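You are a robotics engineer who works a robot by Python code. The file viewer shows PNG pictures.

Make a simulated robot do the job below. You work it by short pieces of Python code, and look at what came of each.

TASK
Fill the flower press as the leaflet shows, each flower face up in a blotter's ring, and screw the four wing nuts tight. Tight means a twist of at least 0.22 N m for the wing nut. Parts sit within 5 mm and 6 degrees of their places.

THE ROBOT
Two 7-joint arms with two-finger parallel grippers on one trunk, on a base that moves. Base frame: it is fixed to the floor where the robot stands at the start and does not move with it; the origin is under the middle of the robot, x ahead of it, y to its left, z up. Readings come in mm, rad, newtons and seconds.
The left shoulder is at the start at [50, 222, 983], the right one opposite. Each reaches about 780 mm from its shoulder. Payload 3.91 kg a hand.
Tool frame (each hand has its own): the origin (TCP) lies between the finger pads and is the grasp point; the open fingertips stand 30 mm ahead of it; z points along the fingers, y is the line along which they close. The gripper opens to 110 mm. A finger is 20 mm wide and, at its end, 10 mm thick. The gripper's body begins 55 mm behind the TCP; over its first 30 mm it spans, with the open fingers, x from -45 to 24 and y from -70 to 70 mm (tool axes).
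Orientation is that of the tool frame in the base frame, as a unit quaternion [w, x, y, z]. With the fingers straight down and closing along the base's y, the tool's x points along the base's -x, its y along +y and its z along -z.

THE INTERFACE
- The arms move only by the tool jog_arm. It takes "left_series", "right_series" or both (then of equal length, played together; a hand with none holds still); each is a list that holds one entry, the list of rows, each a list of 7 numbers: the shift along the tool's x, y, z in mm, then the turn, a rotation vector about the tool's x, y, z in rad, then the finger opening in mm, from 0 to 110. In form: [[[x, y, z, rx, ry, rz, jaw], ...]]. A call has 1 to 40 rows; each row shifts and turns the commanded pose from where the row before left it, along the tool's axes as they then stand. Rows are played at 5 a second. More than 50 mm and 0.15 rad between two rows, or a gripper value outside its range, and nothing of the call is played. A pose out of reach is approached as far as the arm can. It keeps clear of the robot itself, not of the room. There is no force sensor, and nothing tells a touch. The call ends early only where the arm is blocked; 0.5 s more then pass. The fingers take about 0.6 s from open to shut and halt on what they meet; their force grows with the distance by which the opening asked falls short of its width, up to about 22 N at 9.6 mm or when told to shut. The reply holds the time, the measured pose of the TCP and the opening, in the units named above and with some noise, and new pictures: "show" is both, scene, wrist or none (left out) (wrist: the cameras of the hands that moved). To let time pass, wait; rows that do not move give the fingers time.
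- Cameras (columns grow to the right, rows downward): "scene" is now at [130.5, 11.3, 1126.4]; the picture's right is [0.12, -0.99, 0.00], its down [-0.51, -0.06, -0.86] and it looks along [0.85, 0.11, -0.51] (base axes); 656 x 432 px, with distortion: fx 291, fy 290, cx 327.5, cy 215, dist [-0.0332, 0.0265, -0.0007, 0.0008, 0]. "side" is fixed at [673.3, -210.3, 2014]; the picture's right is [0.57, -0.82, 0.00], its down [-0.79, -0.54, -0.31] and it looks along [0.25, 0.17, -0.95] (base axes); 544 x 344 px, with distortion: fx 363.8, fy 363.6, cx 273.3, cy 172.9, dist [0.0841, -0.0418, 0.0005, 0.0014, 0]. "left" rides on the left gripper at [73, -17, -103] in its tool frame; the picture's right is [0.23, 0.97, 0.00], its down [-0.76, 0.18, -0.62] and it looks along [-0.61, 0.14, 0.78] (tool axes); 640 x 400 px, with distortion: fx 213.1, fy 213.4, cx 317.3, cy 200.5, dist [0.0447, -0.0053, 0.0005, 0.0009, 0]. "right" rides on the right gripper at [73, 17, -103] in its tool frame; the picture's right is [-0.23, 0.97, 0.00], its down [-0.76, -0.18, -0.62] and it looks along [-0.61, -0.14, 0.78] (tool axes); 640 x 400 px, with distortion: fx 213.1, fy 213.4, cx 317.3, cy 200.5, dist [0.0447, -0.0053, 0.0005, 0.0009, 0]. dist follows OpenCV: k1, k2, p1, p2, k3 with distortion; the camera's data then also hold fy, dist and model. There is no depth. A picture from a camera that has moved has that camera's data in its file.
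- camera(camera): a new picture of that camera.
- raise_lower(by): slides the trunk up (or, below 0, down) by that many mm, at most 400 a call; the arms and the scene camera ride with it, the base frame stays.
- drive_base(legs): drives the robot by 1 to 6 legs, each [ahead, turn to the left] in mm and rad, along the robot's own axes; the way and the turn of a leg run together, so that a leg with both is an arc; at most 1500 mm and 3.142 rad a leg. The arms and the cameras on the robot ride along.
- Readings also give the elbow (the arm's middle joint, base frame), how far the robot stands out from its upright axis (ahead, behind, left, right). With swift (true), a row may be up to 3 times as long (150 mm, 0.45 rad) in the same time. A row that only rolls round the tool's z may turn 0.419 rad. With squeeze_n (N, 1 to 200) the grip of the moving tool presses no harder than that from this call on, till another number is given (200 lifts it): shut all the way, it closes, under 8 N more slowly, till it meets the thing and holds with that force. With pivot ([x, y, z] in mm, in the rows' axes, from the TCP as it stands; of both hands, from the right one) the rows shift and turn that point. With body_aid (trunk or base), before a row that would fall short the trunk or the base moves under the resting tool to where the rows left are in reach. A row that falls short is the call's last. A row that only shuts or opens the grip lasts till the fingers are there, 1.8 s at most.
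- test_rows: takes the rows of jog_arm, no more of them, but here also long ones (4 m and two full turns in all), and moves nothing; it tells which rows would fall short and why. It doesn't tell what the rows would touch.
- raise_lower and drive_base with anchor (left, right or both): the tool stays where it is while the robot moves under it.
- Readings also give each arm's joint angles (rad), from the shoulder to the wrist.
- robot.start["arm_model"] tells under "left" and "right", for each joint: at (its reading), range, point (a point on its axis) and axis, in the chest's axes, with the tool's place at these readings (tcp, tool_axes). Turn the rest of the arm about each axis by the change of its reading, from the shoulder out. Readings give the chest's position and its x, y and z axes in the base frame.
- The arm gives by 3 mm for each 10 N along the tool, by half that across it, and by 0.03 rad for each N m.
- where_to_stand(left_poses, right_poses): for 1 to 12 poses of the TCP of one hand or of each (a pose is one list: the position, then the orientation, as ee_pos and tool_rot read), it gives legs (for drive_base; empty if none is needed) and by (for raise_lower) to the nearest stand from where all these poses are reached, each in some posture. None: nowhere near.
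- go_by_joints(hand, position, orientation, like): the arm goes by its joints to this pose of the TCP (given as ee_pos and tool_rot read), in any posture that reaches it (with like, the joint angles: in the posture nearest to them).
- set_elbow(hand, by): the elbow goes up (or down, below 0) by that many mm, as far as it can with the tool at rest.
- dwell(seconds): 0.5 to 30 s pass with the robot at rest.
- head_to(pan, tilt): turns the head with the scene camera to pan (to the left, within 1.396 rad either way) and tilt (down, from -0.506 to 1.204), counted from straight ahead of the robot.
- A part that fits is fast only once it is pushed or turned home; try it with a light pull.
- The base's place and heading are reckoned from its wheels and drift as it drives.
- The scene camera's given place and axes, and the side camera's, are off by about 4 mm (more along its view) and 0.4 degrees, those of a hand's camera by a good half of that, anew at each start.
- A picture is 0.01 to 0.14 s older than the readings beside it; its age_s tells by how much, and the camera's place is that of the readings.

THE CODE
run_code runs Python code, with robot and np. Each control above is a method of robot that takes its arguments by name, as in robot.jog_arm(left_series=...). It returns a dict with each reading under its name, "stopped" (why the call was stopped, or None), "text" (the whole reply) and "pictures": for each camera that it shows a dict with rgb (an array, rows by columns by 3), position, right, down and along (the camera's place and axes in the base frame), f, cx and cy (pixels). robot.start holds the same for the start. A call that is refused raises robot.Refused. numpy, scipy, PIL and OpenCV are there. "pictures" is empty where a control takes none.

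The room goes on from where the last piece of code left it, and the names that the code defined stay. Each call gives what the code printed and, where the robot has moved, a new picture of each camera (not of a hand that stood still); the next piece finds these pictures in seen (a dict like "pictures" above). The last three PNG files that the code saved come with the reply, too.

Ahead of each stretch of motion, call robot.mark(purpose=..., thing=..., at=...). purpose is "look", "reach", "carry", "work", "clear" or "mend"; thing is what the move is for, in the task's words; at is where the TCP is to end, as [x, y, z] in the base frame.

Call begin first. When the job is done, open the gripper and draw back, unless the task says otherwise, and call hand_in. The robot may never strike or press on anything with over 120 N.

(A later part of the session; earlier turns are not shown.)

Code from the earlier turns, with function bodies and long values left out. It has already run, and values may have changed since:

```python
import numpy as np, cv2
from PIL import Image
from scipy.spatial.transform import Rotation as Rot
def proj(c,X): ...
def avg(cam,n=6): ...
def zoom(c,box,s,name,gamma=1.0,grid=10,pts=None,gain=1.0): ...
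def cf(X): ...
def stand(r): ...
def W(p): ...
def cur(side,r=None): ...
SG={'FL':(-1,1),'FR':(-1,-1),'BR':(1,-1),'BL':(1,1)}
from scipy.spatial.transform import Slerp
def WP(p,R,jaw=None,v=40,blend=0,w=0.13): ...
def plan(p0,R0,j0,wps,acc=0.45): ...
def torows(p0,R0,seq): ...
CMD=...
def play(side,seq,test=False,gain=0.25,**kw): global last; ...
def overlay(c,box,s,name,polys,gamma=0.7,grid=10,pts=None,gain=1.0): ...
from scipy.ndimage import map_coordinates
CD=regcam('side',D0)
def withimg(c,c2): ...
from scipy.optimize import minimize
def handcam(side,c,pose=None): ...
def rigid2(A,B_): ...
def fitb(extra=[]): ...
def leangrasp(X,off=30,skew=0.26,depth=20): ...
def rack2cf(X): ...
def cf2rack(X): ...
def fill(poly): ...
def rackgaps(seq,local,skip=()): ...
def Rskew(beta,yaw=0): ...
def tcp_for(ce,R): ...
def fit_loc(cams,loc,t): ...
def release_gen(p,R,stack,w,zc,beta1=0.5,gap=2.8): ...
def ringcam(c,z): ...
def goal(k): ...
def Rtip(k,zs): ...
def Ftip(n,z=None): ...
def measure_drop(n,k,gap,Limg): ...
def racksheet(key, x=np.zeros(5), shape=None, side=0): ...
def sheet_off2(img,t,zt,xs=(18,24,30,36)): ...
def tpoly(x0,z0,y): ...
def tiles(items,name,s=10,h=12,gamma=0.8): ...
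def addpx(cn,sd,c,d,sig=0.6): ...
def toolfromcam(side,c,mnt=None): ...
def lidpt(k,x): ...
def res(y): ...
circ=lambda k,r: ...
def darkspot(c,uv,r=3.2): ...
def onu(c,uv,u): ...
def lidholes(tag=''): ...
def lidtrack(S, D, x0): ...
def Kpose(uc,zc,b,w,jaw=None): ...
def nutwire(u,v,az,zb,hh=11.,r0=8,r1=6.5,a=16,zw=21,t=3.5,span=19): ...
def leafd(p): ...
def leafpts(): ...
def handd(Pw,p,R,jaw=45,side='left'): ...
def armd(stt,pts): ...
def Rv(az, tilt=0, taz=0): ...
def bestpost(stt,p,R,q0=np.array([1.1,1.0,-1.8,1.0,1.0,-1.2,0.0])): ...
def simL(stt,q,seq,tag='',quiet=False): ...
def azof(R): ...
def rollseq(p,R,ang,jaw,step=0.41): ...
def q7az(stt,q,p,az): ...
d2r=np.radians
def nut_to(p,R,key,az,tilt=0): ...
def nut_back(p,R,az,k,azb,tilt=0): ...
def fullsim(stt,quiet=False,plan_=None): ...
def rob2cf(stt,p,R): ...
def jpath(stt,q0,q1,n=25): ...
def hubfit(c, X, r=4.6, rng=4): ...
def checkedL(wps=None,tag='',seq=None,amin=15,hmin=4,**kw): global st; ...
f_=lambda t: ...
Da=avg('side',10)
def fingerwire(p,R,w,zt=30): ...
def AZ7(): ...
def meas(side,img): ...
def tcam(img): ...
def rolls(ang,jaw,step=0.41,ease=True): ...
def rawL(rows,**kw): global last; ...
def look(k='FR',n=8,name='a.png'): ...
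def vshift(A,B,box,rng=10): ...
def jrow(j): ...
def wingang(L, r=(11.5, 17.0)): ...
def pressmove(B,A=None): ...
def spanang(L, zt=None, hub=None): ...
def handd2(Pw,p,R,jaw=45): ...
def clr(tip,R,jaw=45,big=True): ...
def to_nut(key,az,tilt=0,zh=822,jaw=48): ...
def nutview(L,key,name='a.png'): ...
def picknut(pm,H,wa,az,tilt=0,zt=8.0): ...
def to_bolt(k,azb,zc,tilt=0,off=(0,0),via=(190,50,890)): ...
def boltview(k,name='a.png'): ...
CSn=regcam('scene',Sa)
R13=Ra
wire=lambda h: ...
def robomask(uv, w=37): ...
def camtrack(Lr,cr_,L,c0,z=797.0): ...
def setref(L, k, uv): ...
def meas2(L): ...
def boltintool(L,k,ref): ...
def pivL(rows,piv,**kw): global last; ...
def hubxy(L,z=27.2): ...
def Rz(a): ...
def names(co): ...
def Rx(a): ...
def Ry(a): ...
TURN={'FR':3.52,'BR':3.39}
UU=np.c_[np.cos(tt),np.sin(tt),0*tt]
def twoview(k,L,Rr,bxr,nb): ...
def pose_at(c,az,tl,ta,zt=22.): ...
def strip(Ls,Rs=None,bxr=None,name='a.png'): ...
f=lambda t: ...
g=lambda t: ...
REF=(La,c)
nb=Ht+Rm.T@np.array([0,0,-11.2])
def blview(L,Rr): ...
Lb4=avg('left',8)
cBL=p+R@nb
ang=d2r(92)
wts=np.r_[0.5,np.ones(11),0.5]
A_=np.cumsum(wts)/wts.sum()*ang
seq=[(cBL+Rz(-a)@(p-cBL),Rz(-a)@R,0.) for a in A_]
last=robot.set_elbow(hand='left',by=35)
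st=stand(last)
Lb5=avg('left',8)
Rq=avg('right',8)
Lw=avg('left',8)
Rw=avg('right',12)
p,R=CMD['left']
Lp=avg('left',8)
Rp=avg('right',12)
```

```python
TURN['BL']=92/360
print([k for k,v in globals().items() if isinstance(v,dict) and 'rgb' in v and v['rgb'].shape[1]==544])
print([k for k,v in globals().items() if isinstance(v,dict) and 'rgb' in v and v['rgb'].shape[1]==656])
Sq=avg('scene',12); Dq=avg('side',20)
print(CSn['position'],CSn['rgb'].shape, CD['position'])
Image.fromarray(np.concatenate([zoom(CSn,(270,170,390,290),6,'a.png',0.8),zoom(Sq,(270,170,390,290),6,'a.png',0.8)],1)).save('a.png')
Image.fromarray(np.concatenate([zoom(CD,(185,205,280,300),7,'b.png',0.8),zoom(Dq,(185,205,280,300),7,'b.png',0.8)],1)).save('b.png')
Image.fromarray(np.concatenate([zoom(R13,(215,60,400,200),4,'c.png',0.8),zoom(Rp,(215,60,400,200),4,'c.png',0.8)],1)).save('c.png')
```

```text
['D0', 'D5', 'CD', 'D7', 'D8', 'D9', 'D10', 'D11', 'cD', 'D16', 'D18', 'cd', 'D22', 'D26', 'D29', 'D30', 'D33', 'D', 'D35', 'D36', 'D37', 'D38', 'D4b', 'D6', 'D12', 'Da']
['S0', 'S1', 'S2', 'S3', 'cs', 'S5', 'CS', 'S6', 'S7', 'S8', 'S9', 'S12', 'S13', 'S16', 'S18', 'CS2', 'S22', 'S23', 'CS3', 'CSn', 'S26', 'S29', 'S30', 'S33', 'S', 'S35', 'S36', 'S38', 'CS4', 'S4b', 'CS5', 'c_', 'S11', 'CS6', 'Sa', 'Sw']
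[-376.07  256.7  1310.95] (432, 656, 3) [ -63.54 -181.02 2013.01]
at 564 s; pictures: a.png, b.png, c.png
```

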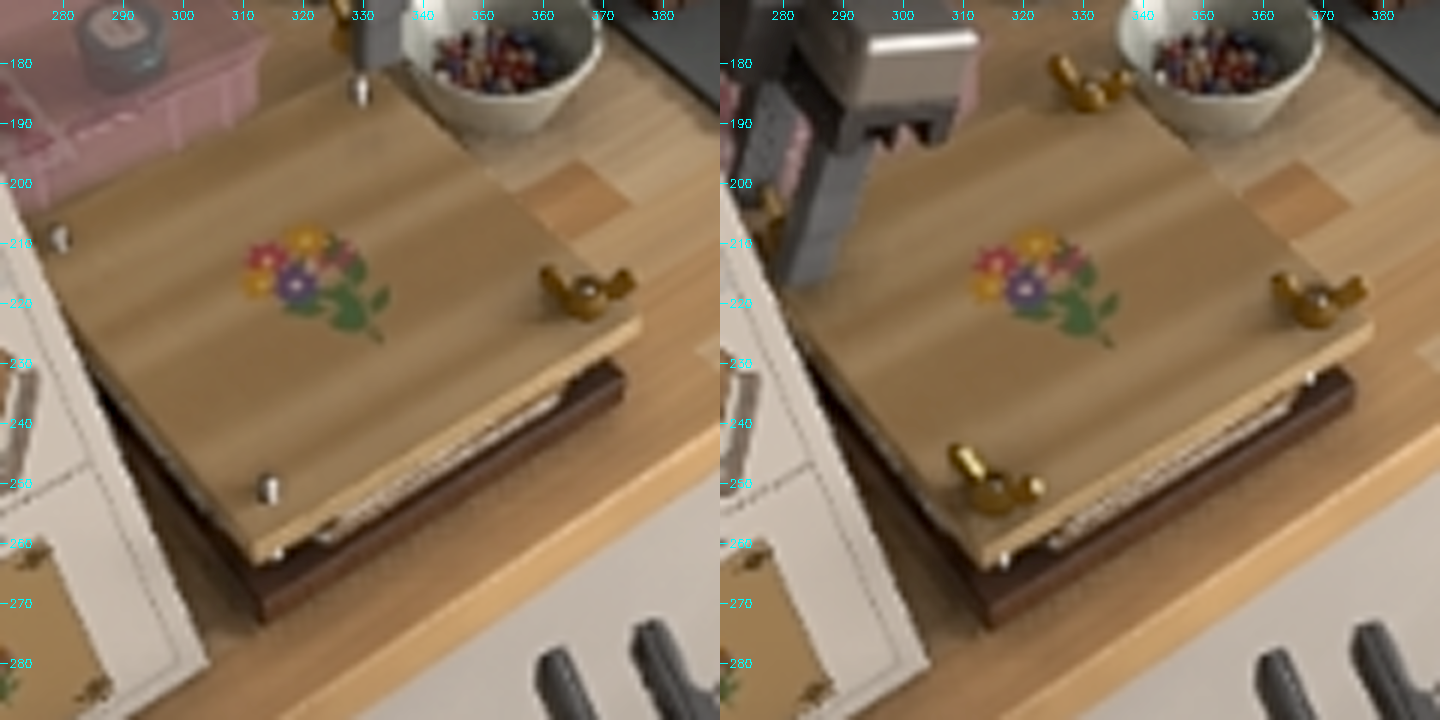

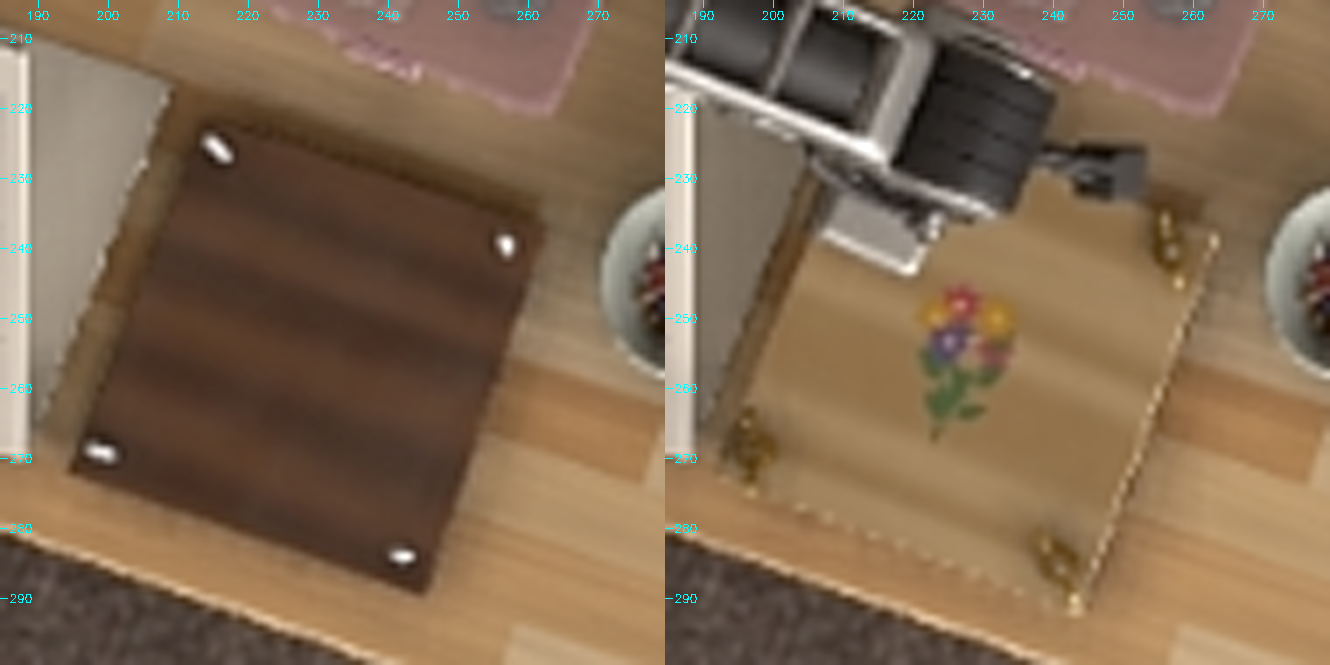

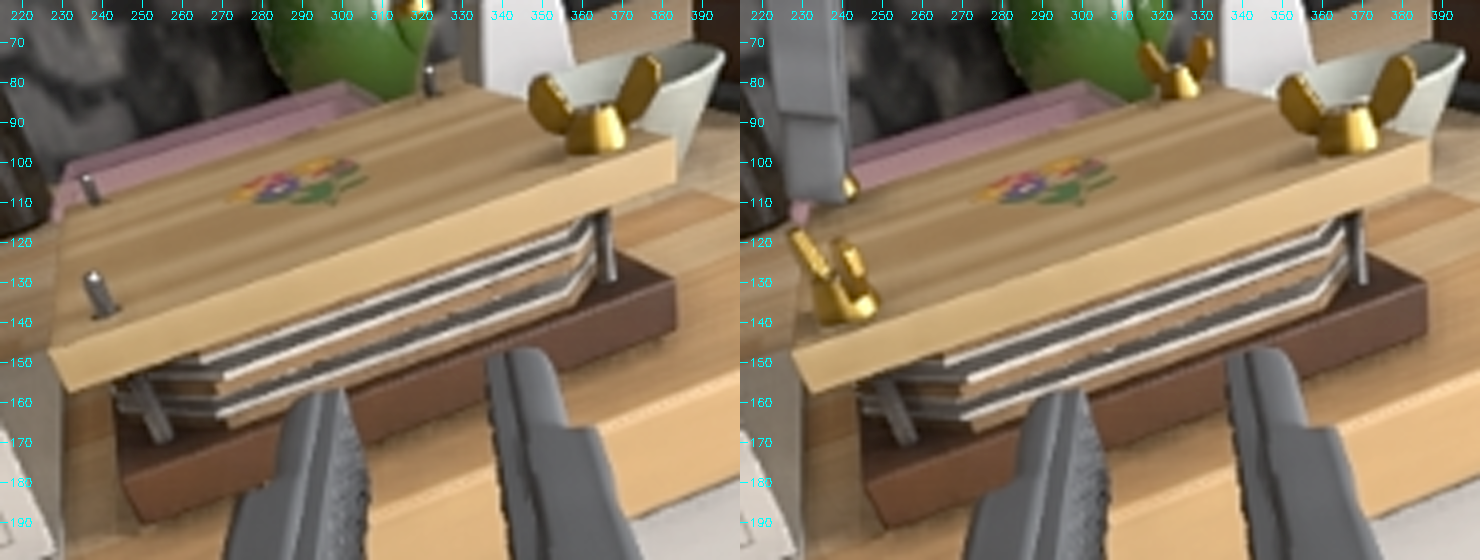

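```python
from scipy.optimize import least_squares
def prepimg(c,s2=3.0):
    im=np.log(c['rgb'].astype(np.float32)+10); return cv2.GaussianBlur(im,(0,0),0.7)-cv2.GaussianBlur(im,(0,0),s2)
def samp(im,c,X):
    uv=proj(c,X); return np.stack([map_coordinates(im[...,k],[uv[:,1],uv[:,0]],order=1) for k in range(3)],1)
def planefit(cam,A,B,X,free=(0,1,2)):
    a,b=prepimg(A),prepimg(B); ref=samp(a,cam,X)
    def mv(y):
        z=np.zeros(4); z[list(free)]=y; return X@Rz(z[2]*0.01).T+[z[0],z[1],z[3]]
    best=min((least_squares(lambda y:(samp(b,cam,mv(y))-ref).ravel()/0.05,np.array(y0[:len(free)],float),loss='cauchy',diff_step=None) for y0 in ([0.01,0.01,0.01,0.01],[-2,-2,0.01,0.01])),key=lambda s:s.cost)
    return best.x
g_=np.arange(-104,104.1,2.); A_,B_=np.meshgrid(g_,g_); XL=np.c_[A_.ravel(),B_.ravel(),np.full(A_.size,797.)]
mx=np.abs(XL[:,:2]).max(1); XLm=XL[(np.hypot(XL[:,0],XL[:,1])<45)|((mx>88)&(mx<101)&(np.abs(XL[:,:2]).min(1)<55))]
XT=np.array([[u,v,742.] for u in np.arange(-115,130,3.) for v in np.arange(-290,-115,3.)])
def presspose(n=10,quiet=False):
    S_=avg('scene',n); D_=avg('side',2*n); ys=planefit(CSn,CSn,S_,XLm); yb=planefit(CSn,CSn,S_,XT,(0,1)); yd=planefit(CD,Da,D_,XLm)
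    if not quiet: print('press shift (u,v,deg): scene',(ys[:2]-yb).round(1),np.degrees(ys[2]*0.01).round(2),' side',yd[:2].round(1),np.degrees(yd[2]*0.01).round(2))
    return S_,D_,np.r_[ys[:2]-yb,ys[2]*0.01],np.r_[yd[:2],yd[2]*0.01]
S_,D_,_,_=presspose()
sq=np.array([[95,95,797.],[95,-95,797],[-95,-95,797],[-95,95,797]])
Image.fromarray(np.concatenate([overlay(withimg(CD,x),(185,205,280,300),7,'b.png',[sq],gamma=0.8) for x in (Da,D_)],1)).save('b.png')
```

```text
press shift (u,v,deg): scene [-3.7 -1.9] 0.04  side [-3.1 -2.6] -1.12
at 564 s; pictures: b.png
```

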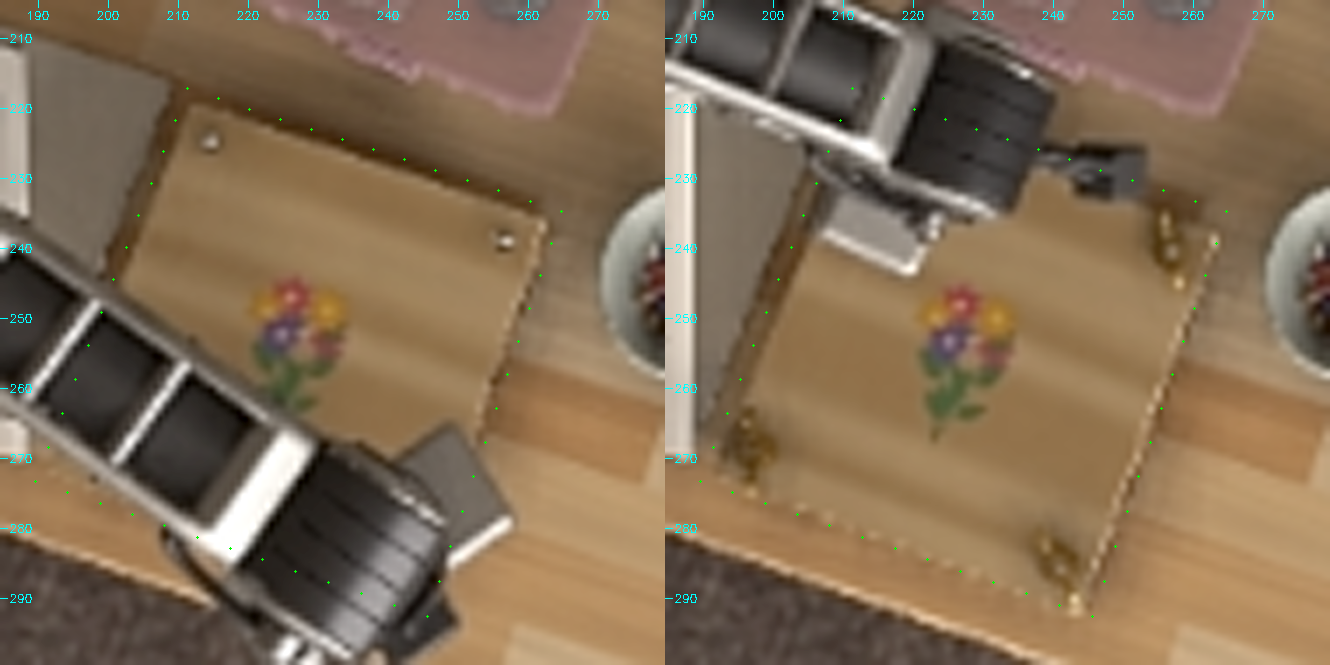

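```python
XLm=XL[(np.hypot(XL[:,0],XL[:,1])<45)|((mx>82)&(mx<94)&(np.abs(XL[:,:2]).min(1)<50)&(XL[:,1]<80))]
robot.mark(purpose='mend',thing='flower press',at=W(CMD['left'][0]+[6,5,-2]))
p,R=CMD['left']; play('left',[(p+np.array(d_),R,0.) for d_ in ([2,2,-0.5],[4.2,4,-0.8],[6.2,5.2,-1.0],[6.2,5.2,-2.2])],gain=0.0)
S_,D_,_,_=presspose(); Rq=avg('right',8); pressmove(Rq,R13)
```

```text
left t 564.7 stop None p [ 73.2  70.4 835.7] z [ 0.02  0.34 -0.94] y [-1.    0.07  0.  ] open 35.9 q [ 1.44  0.88 -2.01  1.23 -1.48  1.37 -0.07] elb [  47.  251. 1162.]
   rows 4 err [ 0.1 -0.7  0.3] [-0.8  0.   0.3] mrad chest z 1195.2
press shift (u,v,deg): scene [-1.1 -0. ] -0.88  side [-0.7 -0.5] -3.07
{'lidFL': [-1.82, 0.5], 'motif': [-0.1, 0.22], 'baseFL': [-1.32, 0.5], 'baseFR': [-0.2, 1.03], 'BRbolt': [0.17, 0.37], 'leaflet': [-0.19, 0.13]}
at 565 s; pictures: scene, right, side
```

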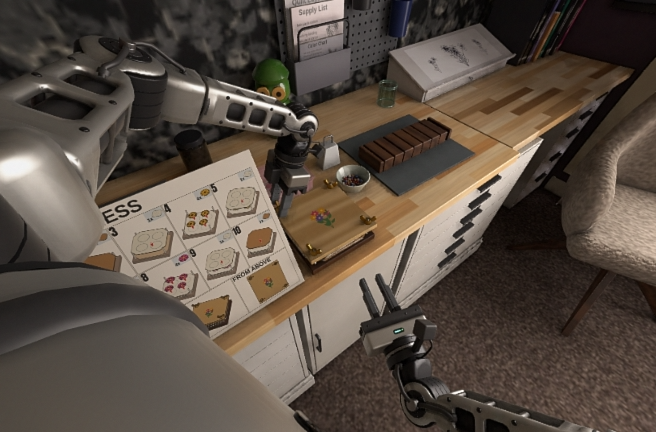

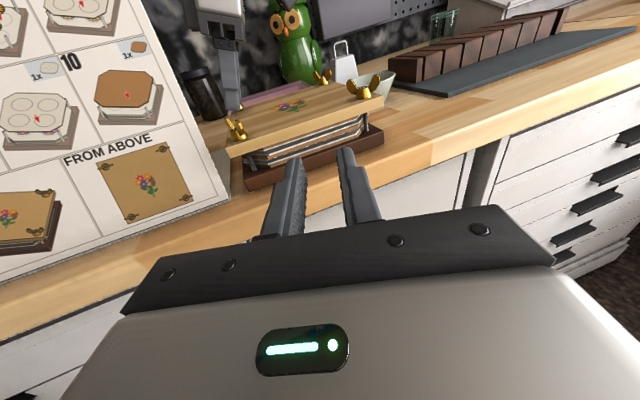

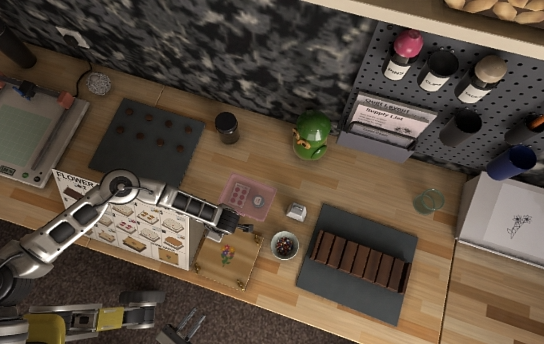

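```python
cBL=np.array([72.6,76.0,810.]); st=stand(last); q0=last['left_joint angles']
azs=list(range(90,-241,-15)); print('          ',azs)
for tl_ in (10,12,14,16):
    for ta in (-35,-50,-65):
        row=[]
        for a in azs:
            R=Rv(d2r(a),d2r(tl_),d2r(ta)); row.append(int(min(clr(cBL-np.array([0,0,1])+1*R[:,2],R,22),clr(cBL-2*R[:,2],R,43))))
        R=Rv(d2r(-60),d2r(tl_),d2r(ta)); p0,R0=CMD['left']; r=simL(st,q0,plan(p0,R0,36,[WP(cBL-29*R[:,2],R)]),quiet=True)
        print(tl_,ta,'arm',int(r['arm']),row)
```

```text
[90, 75, 60, 45, 30, 15, 0, -15, -30, -45, -60, -75, -90, -105, -120, -135, -150, -165, -180, -195, -210, -225, -240]
10 -35 arm 14 [2, 5, 0, 2, 0, -1, 11, 7, 15, 20, 20, 15, 1, 0, 0, 2, 0, 5, 20, 22, 11, -7, -21]
10 -50 arm 15 [-2, 8, -1, 2, 2, -2, 7, 8, 14, 20, 22, 19, 4, -2, -2, 2, 2, 1, 16, 25, 16, -1, -18]
10 -65 arm 14 [-8, 5, 0, 1, 2, -2, 3, 10, 10, 19, 23, 20, 6, -2, -2, 1, 2, -1, 11, 24, 21, 3, -13]
12 -35 arm 18 [6, 8, 3, 6, 4, 0, 13, 12, 20, 25, 25, 19, 4, 2, 3, 6, 4, 8, 23, 28, 12, -8, -22]
12 -50 arm 17 [0, 11, 3, 6, 6, 0, 8, 14, 18, 25, 28, 23, 7, 0, 1, 6, 6, 3, 18, 32, 19, 0, -19]
12 -65 arm 17 [-6, 8, 4, 4, 7, 1, 4, 15, 15, 23, 28, 24, 8, -1, 2, 4, 7, 3, 11, 27, 24, 5, -13]
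14 -35 arm 19 [9, 12, 7, 10, 8, 1, 16, 17, 25, 31, 30, 23, 7, 5, 7, 10, 8, 11, 27, 33, 13, -7, -24]
14 -50 arm 19 [2, 15, 7, 11, 11, 3, 10, 19, 23, 31, 33, 26, 10, 1, 6, 11, 11, 7, 20, 36, 21, 1, -19]
14 -65 arm 20 [-5, 12, 9, 8, 11, 4, 4, 19, 20, 28, 34, 28, 12, 1, 6, 8, 11, 8, 13, 29, 28, 8, -11]
16 -35 arm 19 [12, 15, 11, 15, 13, 5, 18, 22, 31, 36, 35, 25, 10, 8, 11, 15, 13, 14, 30, 35, 14, -6, -21]
16 -50 arm 20 [4, 18, 12, 15, 16, 7, 12, 24, 28, 36, 39, 29, 13, 5, 10, 15, 16, 12, 23, 39, 24, 3, -15]
16 -65 arm 20 [-4, 15, 13, 13, 16, 7, 5, 21, 26, 33, 39, 31, 15, 5, 9, 13, 16, 12, 16, 31, 31, 11, -7]
at 565 s; pictures: none, as the robot has not moved
```

```python
robot.mark(purpose='work',thing='wing nut',at=W(np.array([79,71.5,838.])))
cBL=np.array([72.6,76.0,811.]); TLb,TAb=d2r(16),d2r(-35)
rawL(jrow(46))
p,R=CMD['left']; Rn=Rv(d2r(-88),TLb,TAb); sl=Slerp([0,1],Rot.from_matrix([R,Rn])); c0=R.T@(cBL-p); print('pivot in tool',c0.round(1))
seq=[]
for t in (0.3,0.68,1.0):
    Rt_=sl(t).as_matrix(); seq.append((cBL-Rt_@(c0*(1-t)+np.array([0,0,31.5])*t),Rt_,46.))
st=stand(last); r=simL(st,last['left_joint angles'],seq+[(*pose_at(cBL,a,TLb,TAb,31.5),46.) for a in np.r_[np.linspace(d2r(-88),d2r(-28),5),np.linspace(d2r(-28),d2r(-200),12)]],'BL')
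assert r['arm']>12 and r['hand']>6
rawL(torows(p,R,seq)+rolls(d2r(-62),46))
Lq=avg('left',8); Rq=avg('right',12); pressmove(Rq,R13)
pc_,Rc_=CMD['left']; nw=nutwire(cBL[0],cBL[1],d2r(-4),801.6,r0=8.7,a=14.8,zw=21.3)
a=overlay(handcam('left',Lq,(pc_,Rc_)),(275,125,375,195),8,'a.png',nw,gamma=0.6)
Image.fromarray(np.concatenate([zoom(Rq,(200,70,270,126),10,'a.png',0.7),a],1)).save('a.png')
```

```text
t 565.5 p [ 74.1  71.5 835.8] err [0.9 0.3 0.4] rot err mrad [-0.  1. -0.] az -94 open 45.9 q [ 1.44  0.88 -2.01  1.23 -1.49  1.37 -0.07]
pivot in tool [ 3.8  0.9 24.6]
BL      rows 20 err 0.0 arm 20/25 hand 12/30 margin 0.59(j3) dq 0.08 q7 -2.2..0.8 [ 1.32  1.02 -1.79  1.18 -1.33  1.33 -2.16] [  59.  293. 1148.]
t 567.5 p [ 80.2  70.8 841.9] err [ 0.5 -0.3  0.6] rot err mrad [-0. -2.  1.] az -26 open 45.9 q [ 1.43  0.99 -1.97  1.18 -1.23  1.27  0.85]
{'lidFL': [-1.65, 0.4], 'motif': [-0.0, 0.19], 'baseFL': [0.01, 0.25], 'baseFR': [0.1, 0.95], 'BRbolt': [0.2, -0.39], 'leaflet': [-0.09, 0.06]}
at 568 s; pictures: scene, left, side, a.png
```

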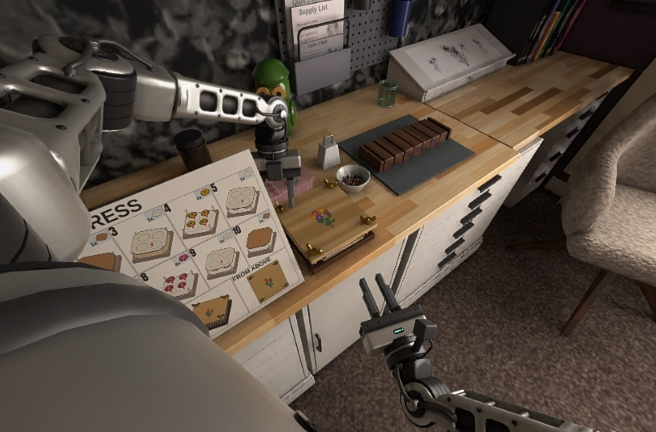

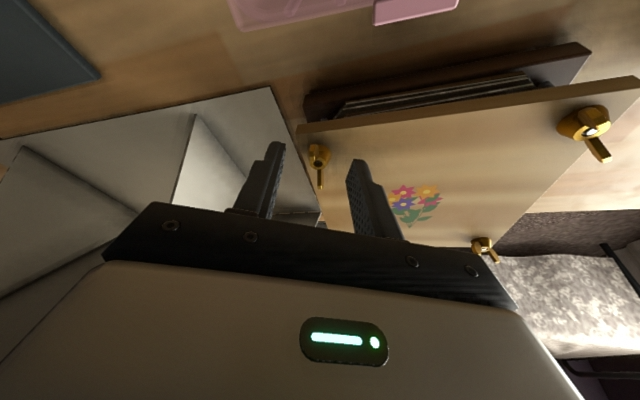

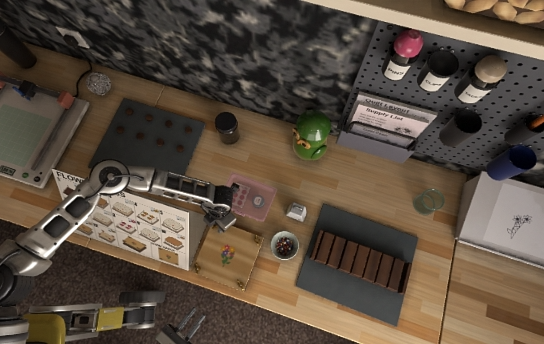

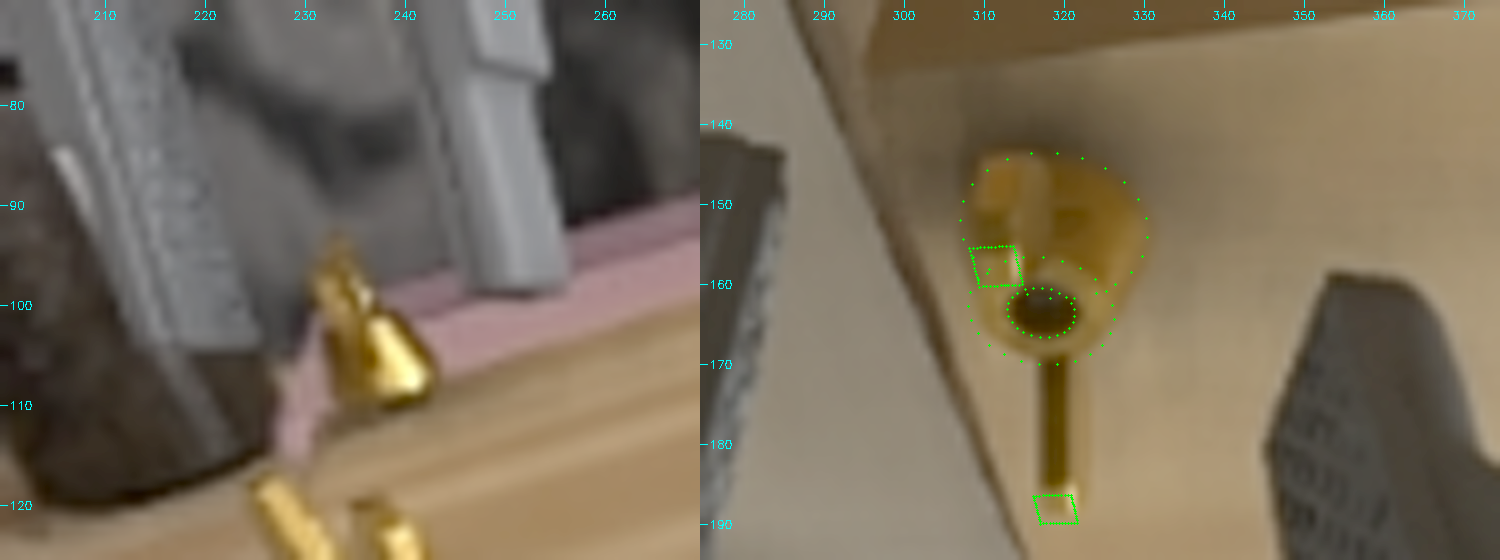

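```python
def blshot():
    Lq=avg('left',4); Rq=avg('right',6); pressmove(Rq,R13); return Lq,Rq
rawL([[0,0,3.5,0,0,0,22.]]+jrow(22)+rolls(d2r(174),22)); TURN['BL']+=(174-17)/360
Lq,Rq=blshot()
pc_,Rc_=CMD['left']; nw=nutwire(cBL[0],cBL[1],d2r(-200+39),801.2,r0=8.7,a=14.8,zw=21.3)
a=overlay(handcam('left',Lq,(pc_,Rc_)),(275,125,375,195),8,'a.png',nw,gamma=0.6)
Image.fromarray(np.concatenate([zoom(Rq,(200,70,270,126),10,'a.png',0.7),a],1)).save('a.png')
```

```text
t 570.2 p [ 79.2  70.8 838.1] err [ 0.3 -0.8  0.2] rot err mrad [-1. -4.  6.] az 160 open 22.3 q [ 1.3   1.01 -1.78  1.18 -1.34  1.32 -2.17]
{'lidFL': [-1.27, 0.29], 'motif': [0.25, 0.03], 'baseFL': [0.09, 0.14], 'baseFR': [0.5, 0.78], 'BRbolt': [0.07, 0.47], 'leaflet': [0.25, -0.05]}
at 570 s; pictures: scene, right, left, side, a.png
```

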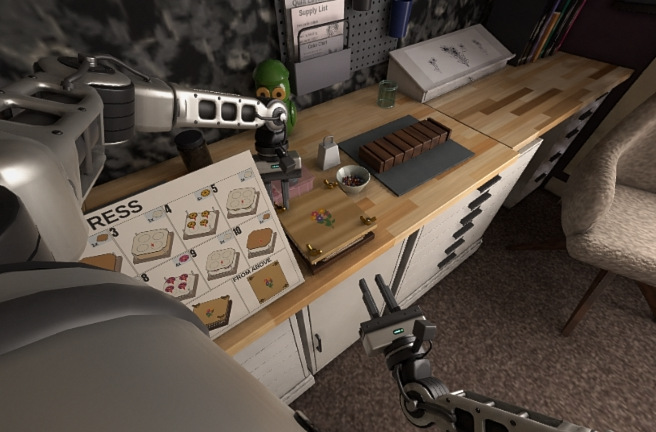

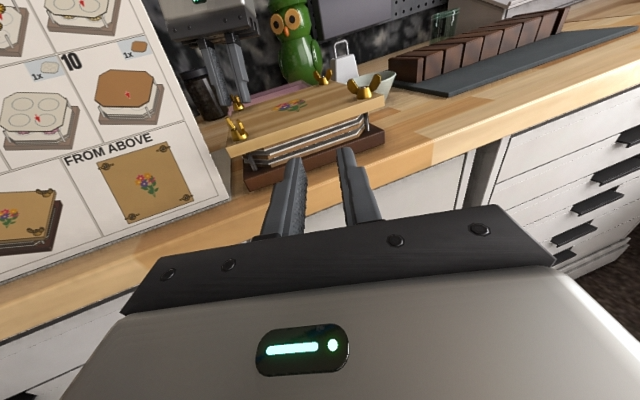

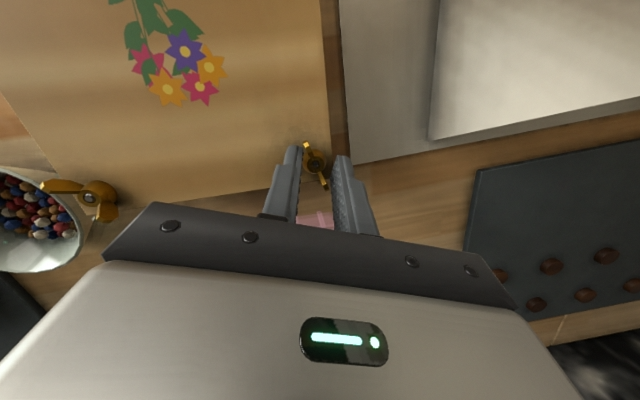

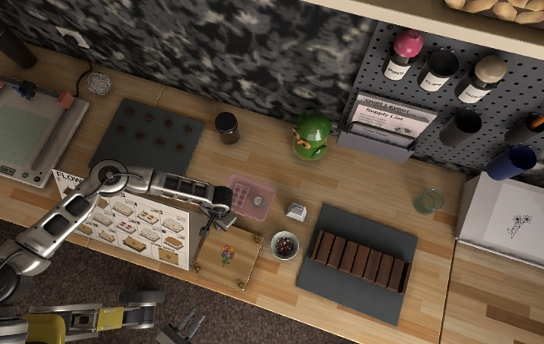

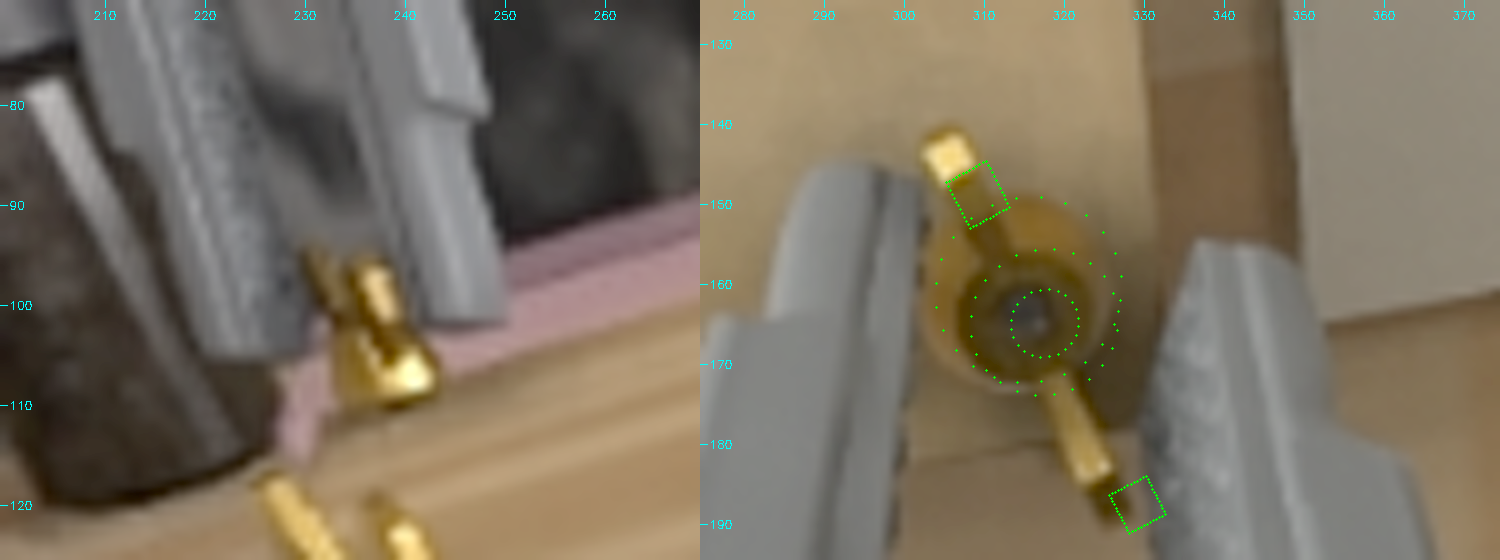

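```python
def forkBL(corr_=None,ang=np.pi):
    d=np.zeros(3) if corr_ is None else CMD['left'][1].T@np.array(corr_)
    return [[d[0],d[1],d[2]-3.5,0,0,0,46.]]+jrow(46)+rolls(-np.pi-0.22,46)+[[0,0,3.5,0,0,0,22.]]+rolls(ang+0.22,22)
Ls=[];Rs=[]
for i in range(5):
    rawL(forkBL((-0.3,-0.8,0) if i==0 else None)); TURN['BL']+=0.5
    Lq,Rq=blshot(); Ls.append(Lq); Rs.append(Rq); sh=vshift(Ls[0],Lq,(300,138,330,190),3); print(sh)
    if last['left_opening']>23 or last['stopped'] or np.abs(sh).max()>2.5: break
cBL=cBL+[-0.3,-0.8,0]
strip(Ls[-4:],Rs[-4:],(205,78,265,122)); print(TURN)
```

```text
t 575.2 p [ 79.6  70.7 838.2] err [ 0.9 -0.1  0.3] rot err mrad [-0. -0.  0.] az 161 open 22.2 q [ 1.31  1.01 -1.79  1.17 -1.33  1.32 -2.16]
{'lidFL': [-1.38, 0.48], 'motif': [0.2, 0.27], 'baseFL': [0.14, 0.24], 'baseFR': [0.29, 1.12], 'BRbolt': [0.17, 0.46], 'leaflet': [0.19, 0.14]}
[ 0. -0.]
t 580.3 p [ 79.2  70.7 837.6] err [ 0.5 -0.1 -0.3] rot err mrad [-1. -6.  4.] az 160 open 22.5 q [ 1.3   1.01 -1.76  1.18 -1.35  1.32 -2.16]
{'lidFL': [-1.22, 0.29], 'motif': [0.29, 0.11], 'baseFL': [-1.08, 0.46], 'baseFR': [0.39, 0.95], 'BRbolt': [0.08, 0.44], 'leaflet': [0.25, -0.0]}
[0.11 0.77]
t 585.6 p [ 79.7  71.5 837.2] err [ 1.1  0.7 -0.7] rot err mrad [ 0. -0. -2.] az 161 open 22.6 q [ 1.27  1.01 -1.74  1.17 -1.35  1.33 -2.16]
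{'lidFL': [-1.39, 0.3], 'motif': [0.08, 0.14], 'baseFL': [-1.19, 0.51], 'baseFR': [0.2, 0.95], 'BRbolt': [0.23, -0.44], 'leaflet': [-0.02, 0.04]}
[0.4  0.96]
t 590.7 p [ 79.9  71.9 836.3] err [ 1.3  1.1 -1.6] rot err mrad [1. 2. 6.] az 160 open 21.9 q [ 1.31  1.01 -1.78  1.17 -1.33  1.32 -2.17]
{'lidFL': [-1.24, 0.11], 'motif': [0.22, 0.0], 'baseFL': [-1.05, 0.39], 'baseFR': [0.53, 0.77], 'BRbolt': [0.08, 0.49], 'leaflet': [0.24, -0.07]}
[-0.2  -0.41]
t 595.7 p [ 80.1  72.  836.5] err [ 1.5  1.3 -1.4] rot err mrad [-3. -0.  4.] az 160 open 22.6 q [ 1.28  1.01 -1.74  1.17 -1.35  1.33 -2.17]
{'lidFL': [-1.37, 0.29], 'motif': [0.12, 0.13], 'baseFL': [-0.98, 0.49], 'baseFR': [0.24, 0.93], 'BRbolt': [0.19, -0.46], 'leaflet': [0.05, 0.02]}
[-0.53 -0.82]
{'FR': 3.52, 'BR': 3.39, 'FL': 3.385, 'BL': 3.1916666666666664}
at 596 s; pictures: scene, side, a.png
```

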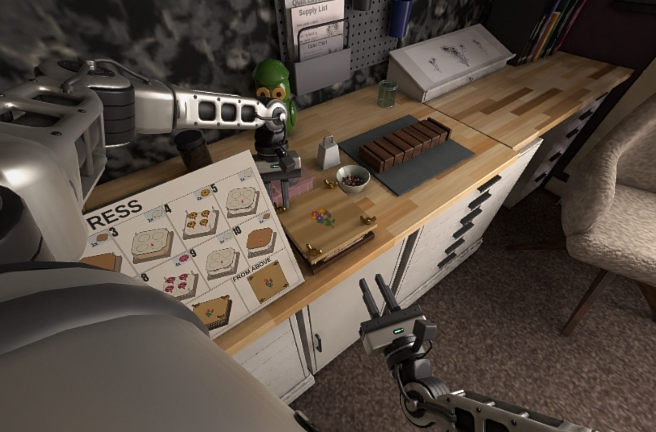

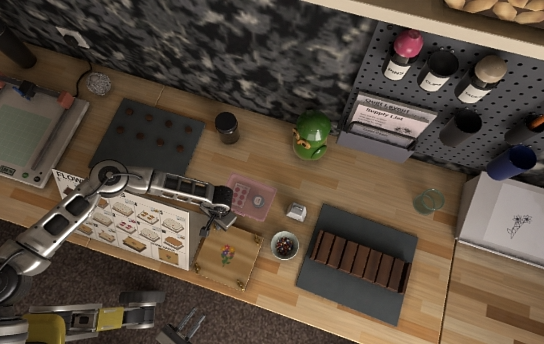

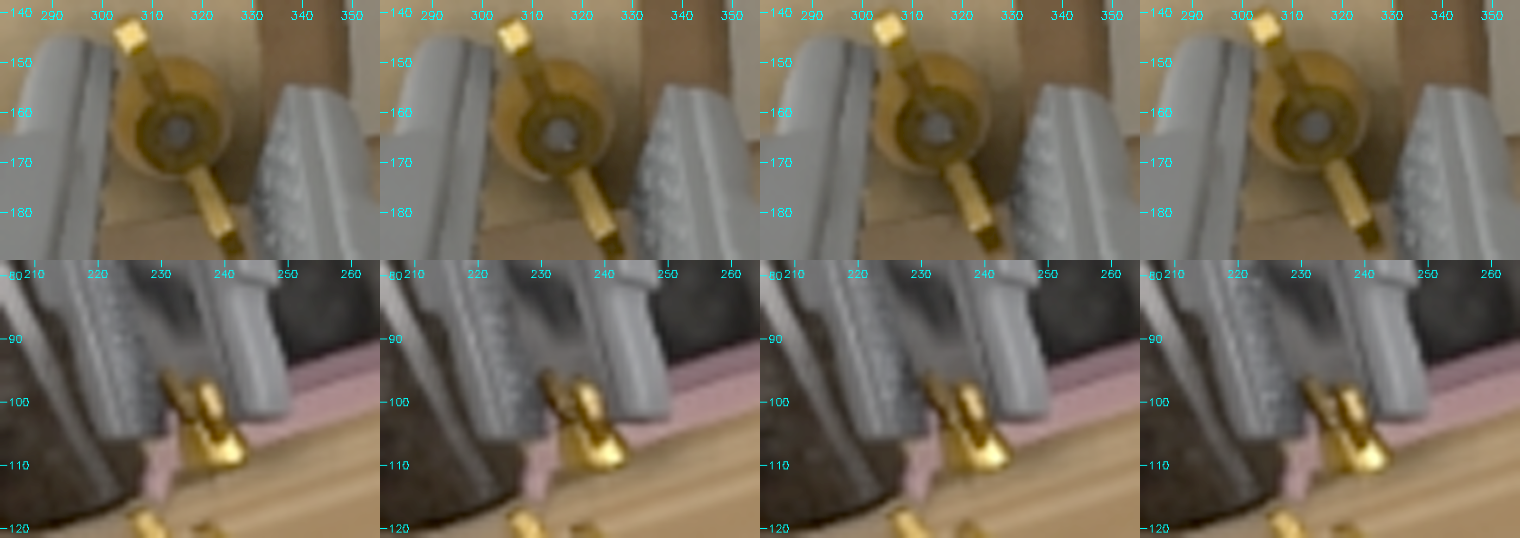

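```python
rawL(forkBL()); TURN['BL']+=0.5
Lq,Rq=blshot(); print(vshift(Ls[-1],Lq,(300,138,330,190),3)); R_pre=avg('right',24)
S_,D_,ys,yd=presspose(); zoom(R_pre,(215,60,400,200),6,'a.png',0.8)
def wingaz(cam,k,zb,guess=None,off=(0,0)):
    im=cam['rgb'].astype(float); yel=(im[...,0]-im[...,2])/(im[...,0]+im[...,2]+15); g=SG[k]; H=np.array([74*g[0]+off[0],74*g[1]+off[1],zb])
    prof=[(11,10),(12,14),(14,13),(14,17),(16,16),(16,19),(13,19),(17,15)]; an=np.arange(0,np.pi,0.01); sc=[]
    for a in an:
        e=np.array([np.cos(a),np.sin(a),0]); uv=proj(cam,np.array([H+s_*e*rr+[0,0,zz] for rr,zz in prof for s_ in (1,-1)])); sc.append(map_coordinates(yel,[uv[:,1],uv[:,0]],order=1).mean())
    sc=np.convolve(np.r_[sc[-15:],sc,sc[:15]],np.hanning(31),'same')[15:-15]; return np.degrees(an[np.argmax(sc)])
for k in ('FR','BR','FL'): print(k,wingaz(withimg(CD,D_),k,797.3).round(),wingaz(withimg(CSn,S_),k,797.3).round())
```

```text
t 600.6 p [ 80.9  70.5 840.3] err [ 2.2 -0.3  2.4] rot err mrad [-4.  2. -0.] az 161 open 21.7 q [ 1.31  1.01 -1.77  1.17 -1.33  1.33 -2.16]
{'lidFL': [-1.28, 0.28], 'motif': [0.21, 0.09], 'baseFL': [0.05, 0.38], 'baseFR': [0.33, 0.93], 'BRbolt': [0.11, 0.47], 'leaflet': [0.12, -0.0]}
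[ 0.43 -0.17]
press shift (u,v,deg): scene [-1.   0.2] -0.67  side [-0.4 -0.6] -1.85
FR 92.0 53.0
BR 24.0 29.0
FL 53.0 40.0
at 601 s; pictures: scene, side, a.png
```

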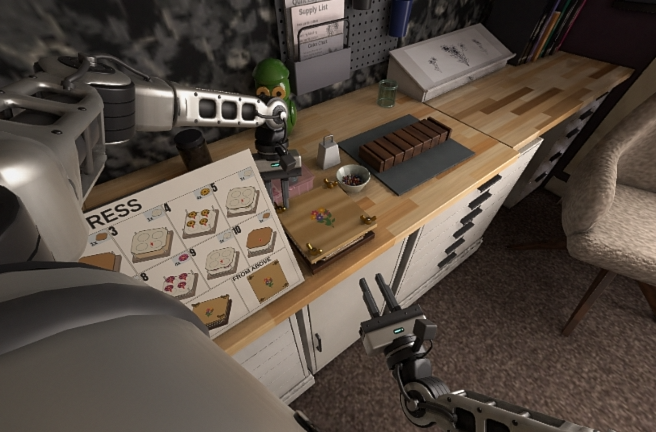

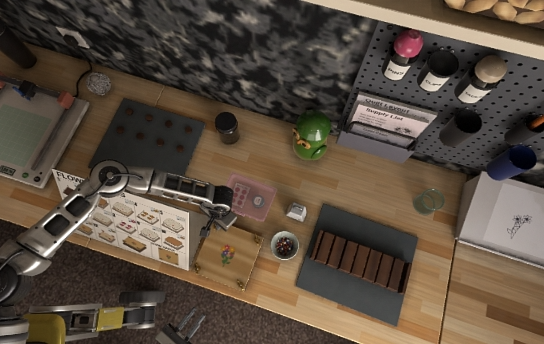

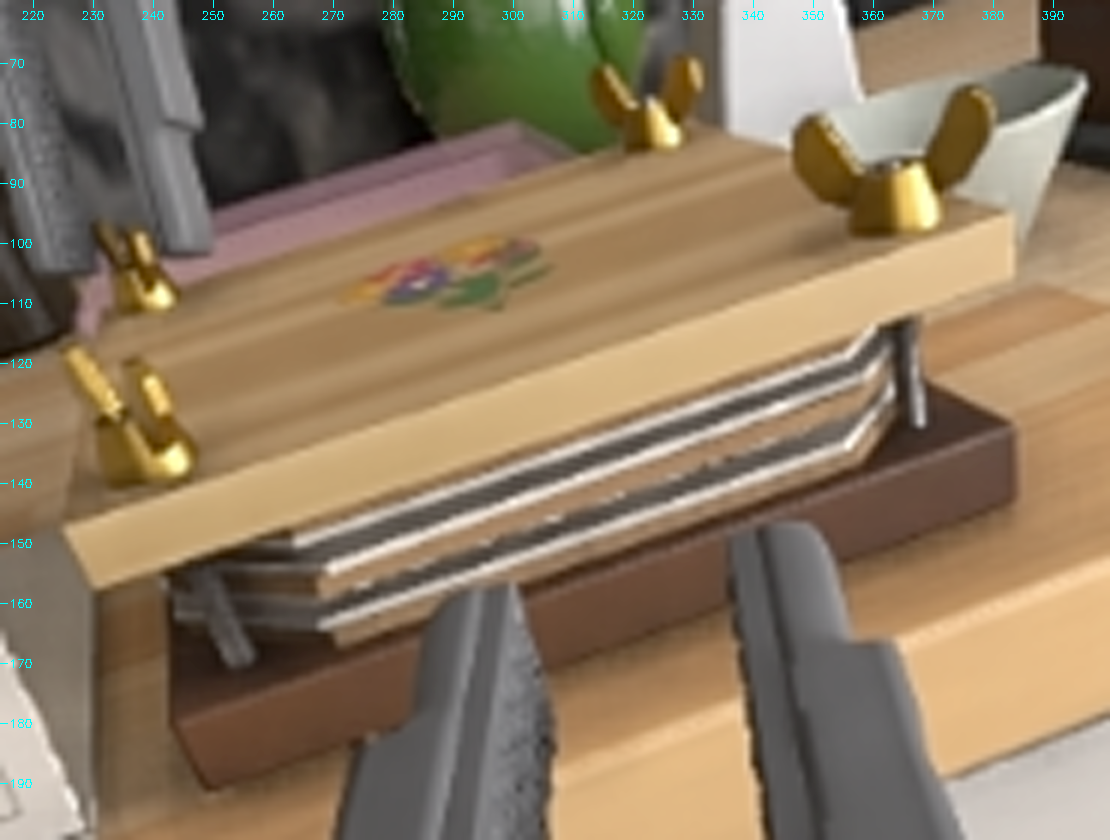

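```python
WPOLY=np.array([(6,4.5),(12.5,6.5),(16,10),(18.3,14),(18.3,18),(16.5,21),(13.5,21.3),(10.5,18),(6,11.2)])
def nutparts(u,v,a,zb):
    c=np.array([u,v,zb]); e=np.array([np.cos(a),np.sin(a),0]); n=np.array([-e[1],e[0],0])
    P=[np.r_[c+UU*8.5,c+UU*8.5+[0,0,1.5],c+UU*6.2+[0,0,11.2]]]
    for s in (1,-1): P.append(np.array([c+s*e*r+[0,0,z]+j*1.75*n for r,z in WPOLY for j in (1,-1)]))
    return P
def nutmask(cam,y,zb,bx,ss=5):
    m=np.zeros(((bx[3]-bx[1])*ss,(bx[2]-bx[0])*ss),np.uint8)
    for P in nutparts(*y,zb):
        uv=((proj(cam,P)-bx[:2]+0.5)*ss-0.5); cv2.fillConvexPoly(m,cv2.convexHull(np.round(uv*16).astype(np.int32)),255,cv2.LINE_AA,4)
    return cv2.resize(m.astype(np.float32)/255,(bx[2]-bx[0],bx[3]-bx[1]),interpolation=cv2.INTER_AREA)
def nutfit(cam,u,v,a,zb,name=None,half=36,fixa=False):
    q=proj(cam,[[u,v,zb+11]])[0]; bx=(int(q[0])-half,int(q[1])-half+4,int(q[0])+half,int(q[1])+half-4)
    im=cam['rgb'].astype(np.float32)[bx[1]:bx[3],bx[0]:bx[2]]; s=(im[...,0]-im[...,2])/(im[...,0]+im[...,2]+8); hi=np.percentile(s,93); s=np.clip(s,hi*0.45,hi*0.85); s=s-s.mean()
    def sc(y):
        m=nutmask(cam,(y[0],y[1],y[2]/15),zb,bx); m=m-m.mean(); return -(m*s).sum()/np.sqrt((m*m).sum()*(s*s).sum())
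    c0=min(([u+du,v+dv,(a+da)*15] for du in (-4,-2,0,2,4) for dv in (-4,-2,0,2,4) for da in ((0,) if fixa else (-0.8,-0.4,0,0.4,0.8))),key=sc)
    r=minimize(sc,c0,method='Nelder-Mead',options=dict(xatol=0.02,fatol=1e-5,initial_simplex=np.array(c0)+np.r_[np.zeros((1,3)),np.eye(3)*0.9])); y=(r.x[0],r.x[1],r.x[2]/15)
    pic=None
    if name:
        pic=zoom(cam,bx,7,name,0.6); m=nutmask(cam,y,zb,bx,7); m=cv2.resize(m,pic.shape[1::-1],interpolation=cv2.INTER_CUBIC); cs,_=cv2.findContours((m>0.5).astype(np.uint8),cv2.RETR_LIST,cv2.CHAIN_APPROX_NONE); pic=np.ascontiguousarray(pic); cv2.drawContours(pic,cs,-1,(0,255,0),1); Image.fromarray(pic).save(name)
    return np.array([y[0],y[1],np.degrees(y[2])]),-r.fun,pic
Lq=avg('left',8); y,sc_,_=nutfit(handcam('left',Lq,CMD['left']),cBL[0],cBL[1],d2r(19),798.1,'a.png'); print(y.round(1),sc_)
NC={'BL':cBL[:2].copy(),'BR':np.array([71.7,-72.9]),'FL':np.array([-77.5,74.6]),'FR':np.array([-76.5,-74.])}
WA={'FR':48.,'BR':31.,'FL':25.,'BL':19.}
p,R=CMD['left']; st=stand(last); Rn=Rv(d2r(-42)); Rm1=Rv(d2r(-190),d2r(12),TAb)
w=[WP(p-22*R[:,2]+[0,-2,0],R,26,v=15,blend=10),WP([45,15,866],Rm1,35,blend=40),WP([-25,-50,866],Rv(d2r(-100),d2r(3),TAb),45,blend=40),WP([*NC['FR'],855],Rn,46,v=25)]
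simL(st,last['left_joint angles'],plan(p,R,22,w),'toFR'); w_FR=w
```

```text
[71.2 74.  17.1] 0.6968997716903687
toFR    rows 25 err 0.0 arm 30/98 hand 27/127 margin 0.64(j6) dq 0.04 q7 -2.2..1.2 [ 1.44  0.6  -1.88  1.3  -1.57  1.17  1.21] [   2.  180. 1156.]
at 601 s; pictures: a.png
```

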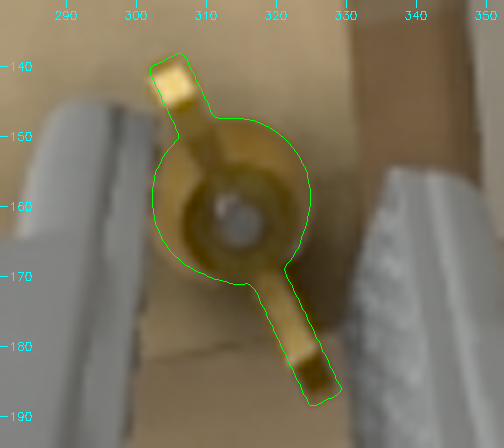

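```python
NC['BL']=np.array([71.8,74.6])
robot.mark(purpose='reach',thing='wing nut',at=W(np.array([-76,-74,838.])))
checkedL(w_FR,'toFR',gain=0.0)
Lq=avg('left',8); y,sc_,_=nutfit(handcam('left',Lq,CMD['left']),*NC['FR'],d2r(48),797.6,'a.png'); print(y.round(1),sc_, meas2(Lq)[0].round(1))
Rq=avg('right',8); zoom(Rq,(320,35,410,125),7,'b.png',0.8)
```

```text
toFR    rows 25 err 0.0 arm 30/98 hand 27/127 margin 0.64(j6) dq 0.04 q7 -2.2..1.2 [ 1.44  0.6  -1.88  1.3  -1.57  1.17  1.21] [   2.  180. 1156.]
left t 606.0 stop None p [-75.4 -75.2 854.1] z [ 0. -0. -1.] y [-0.67 -0.74 -0.  ] open 45.0 q [ 1.44  0.59 -1.89  1.28 -1.56  1.16  1.2 ] elb [  -2.  180. 1160.]
   rows 25 err [ 1.1 -1.2 -0.9] [-0.9 -1.8  2. ] mrad chest z 1199.1
[-77.6 -69.2  49.7] 0.929432213306427 [-77.3 -74.7 853.8]
at 606 s; pictures: scene, left, side, a.png, b.png
```

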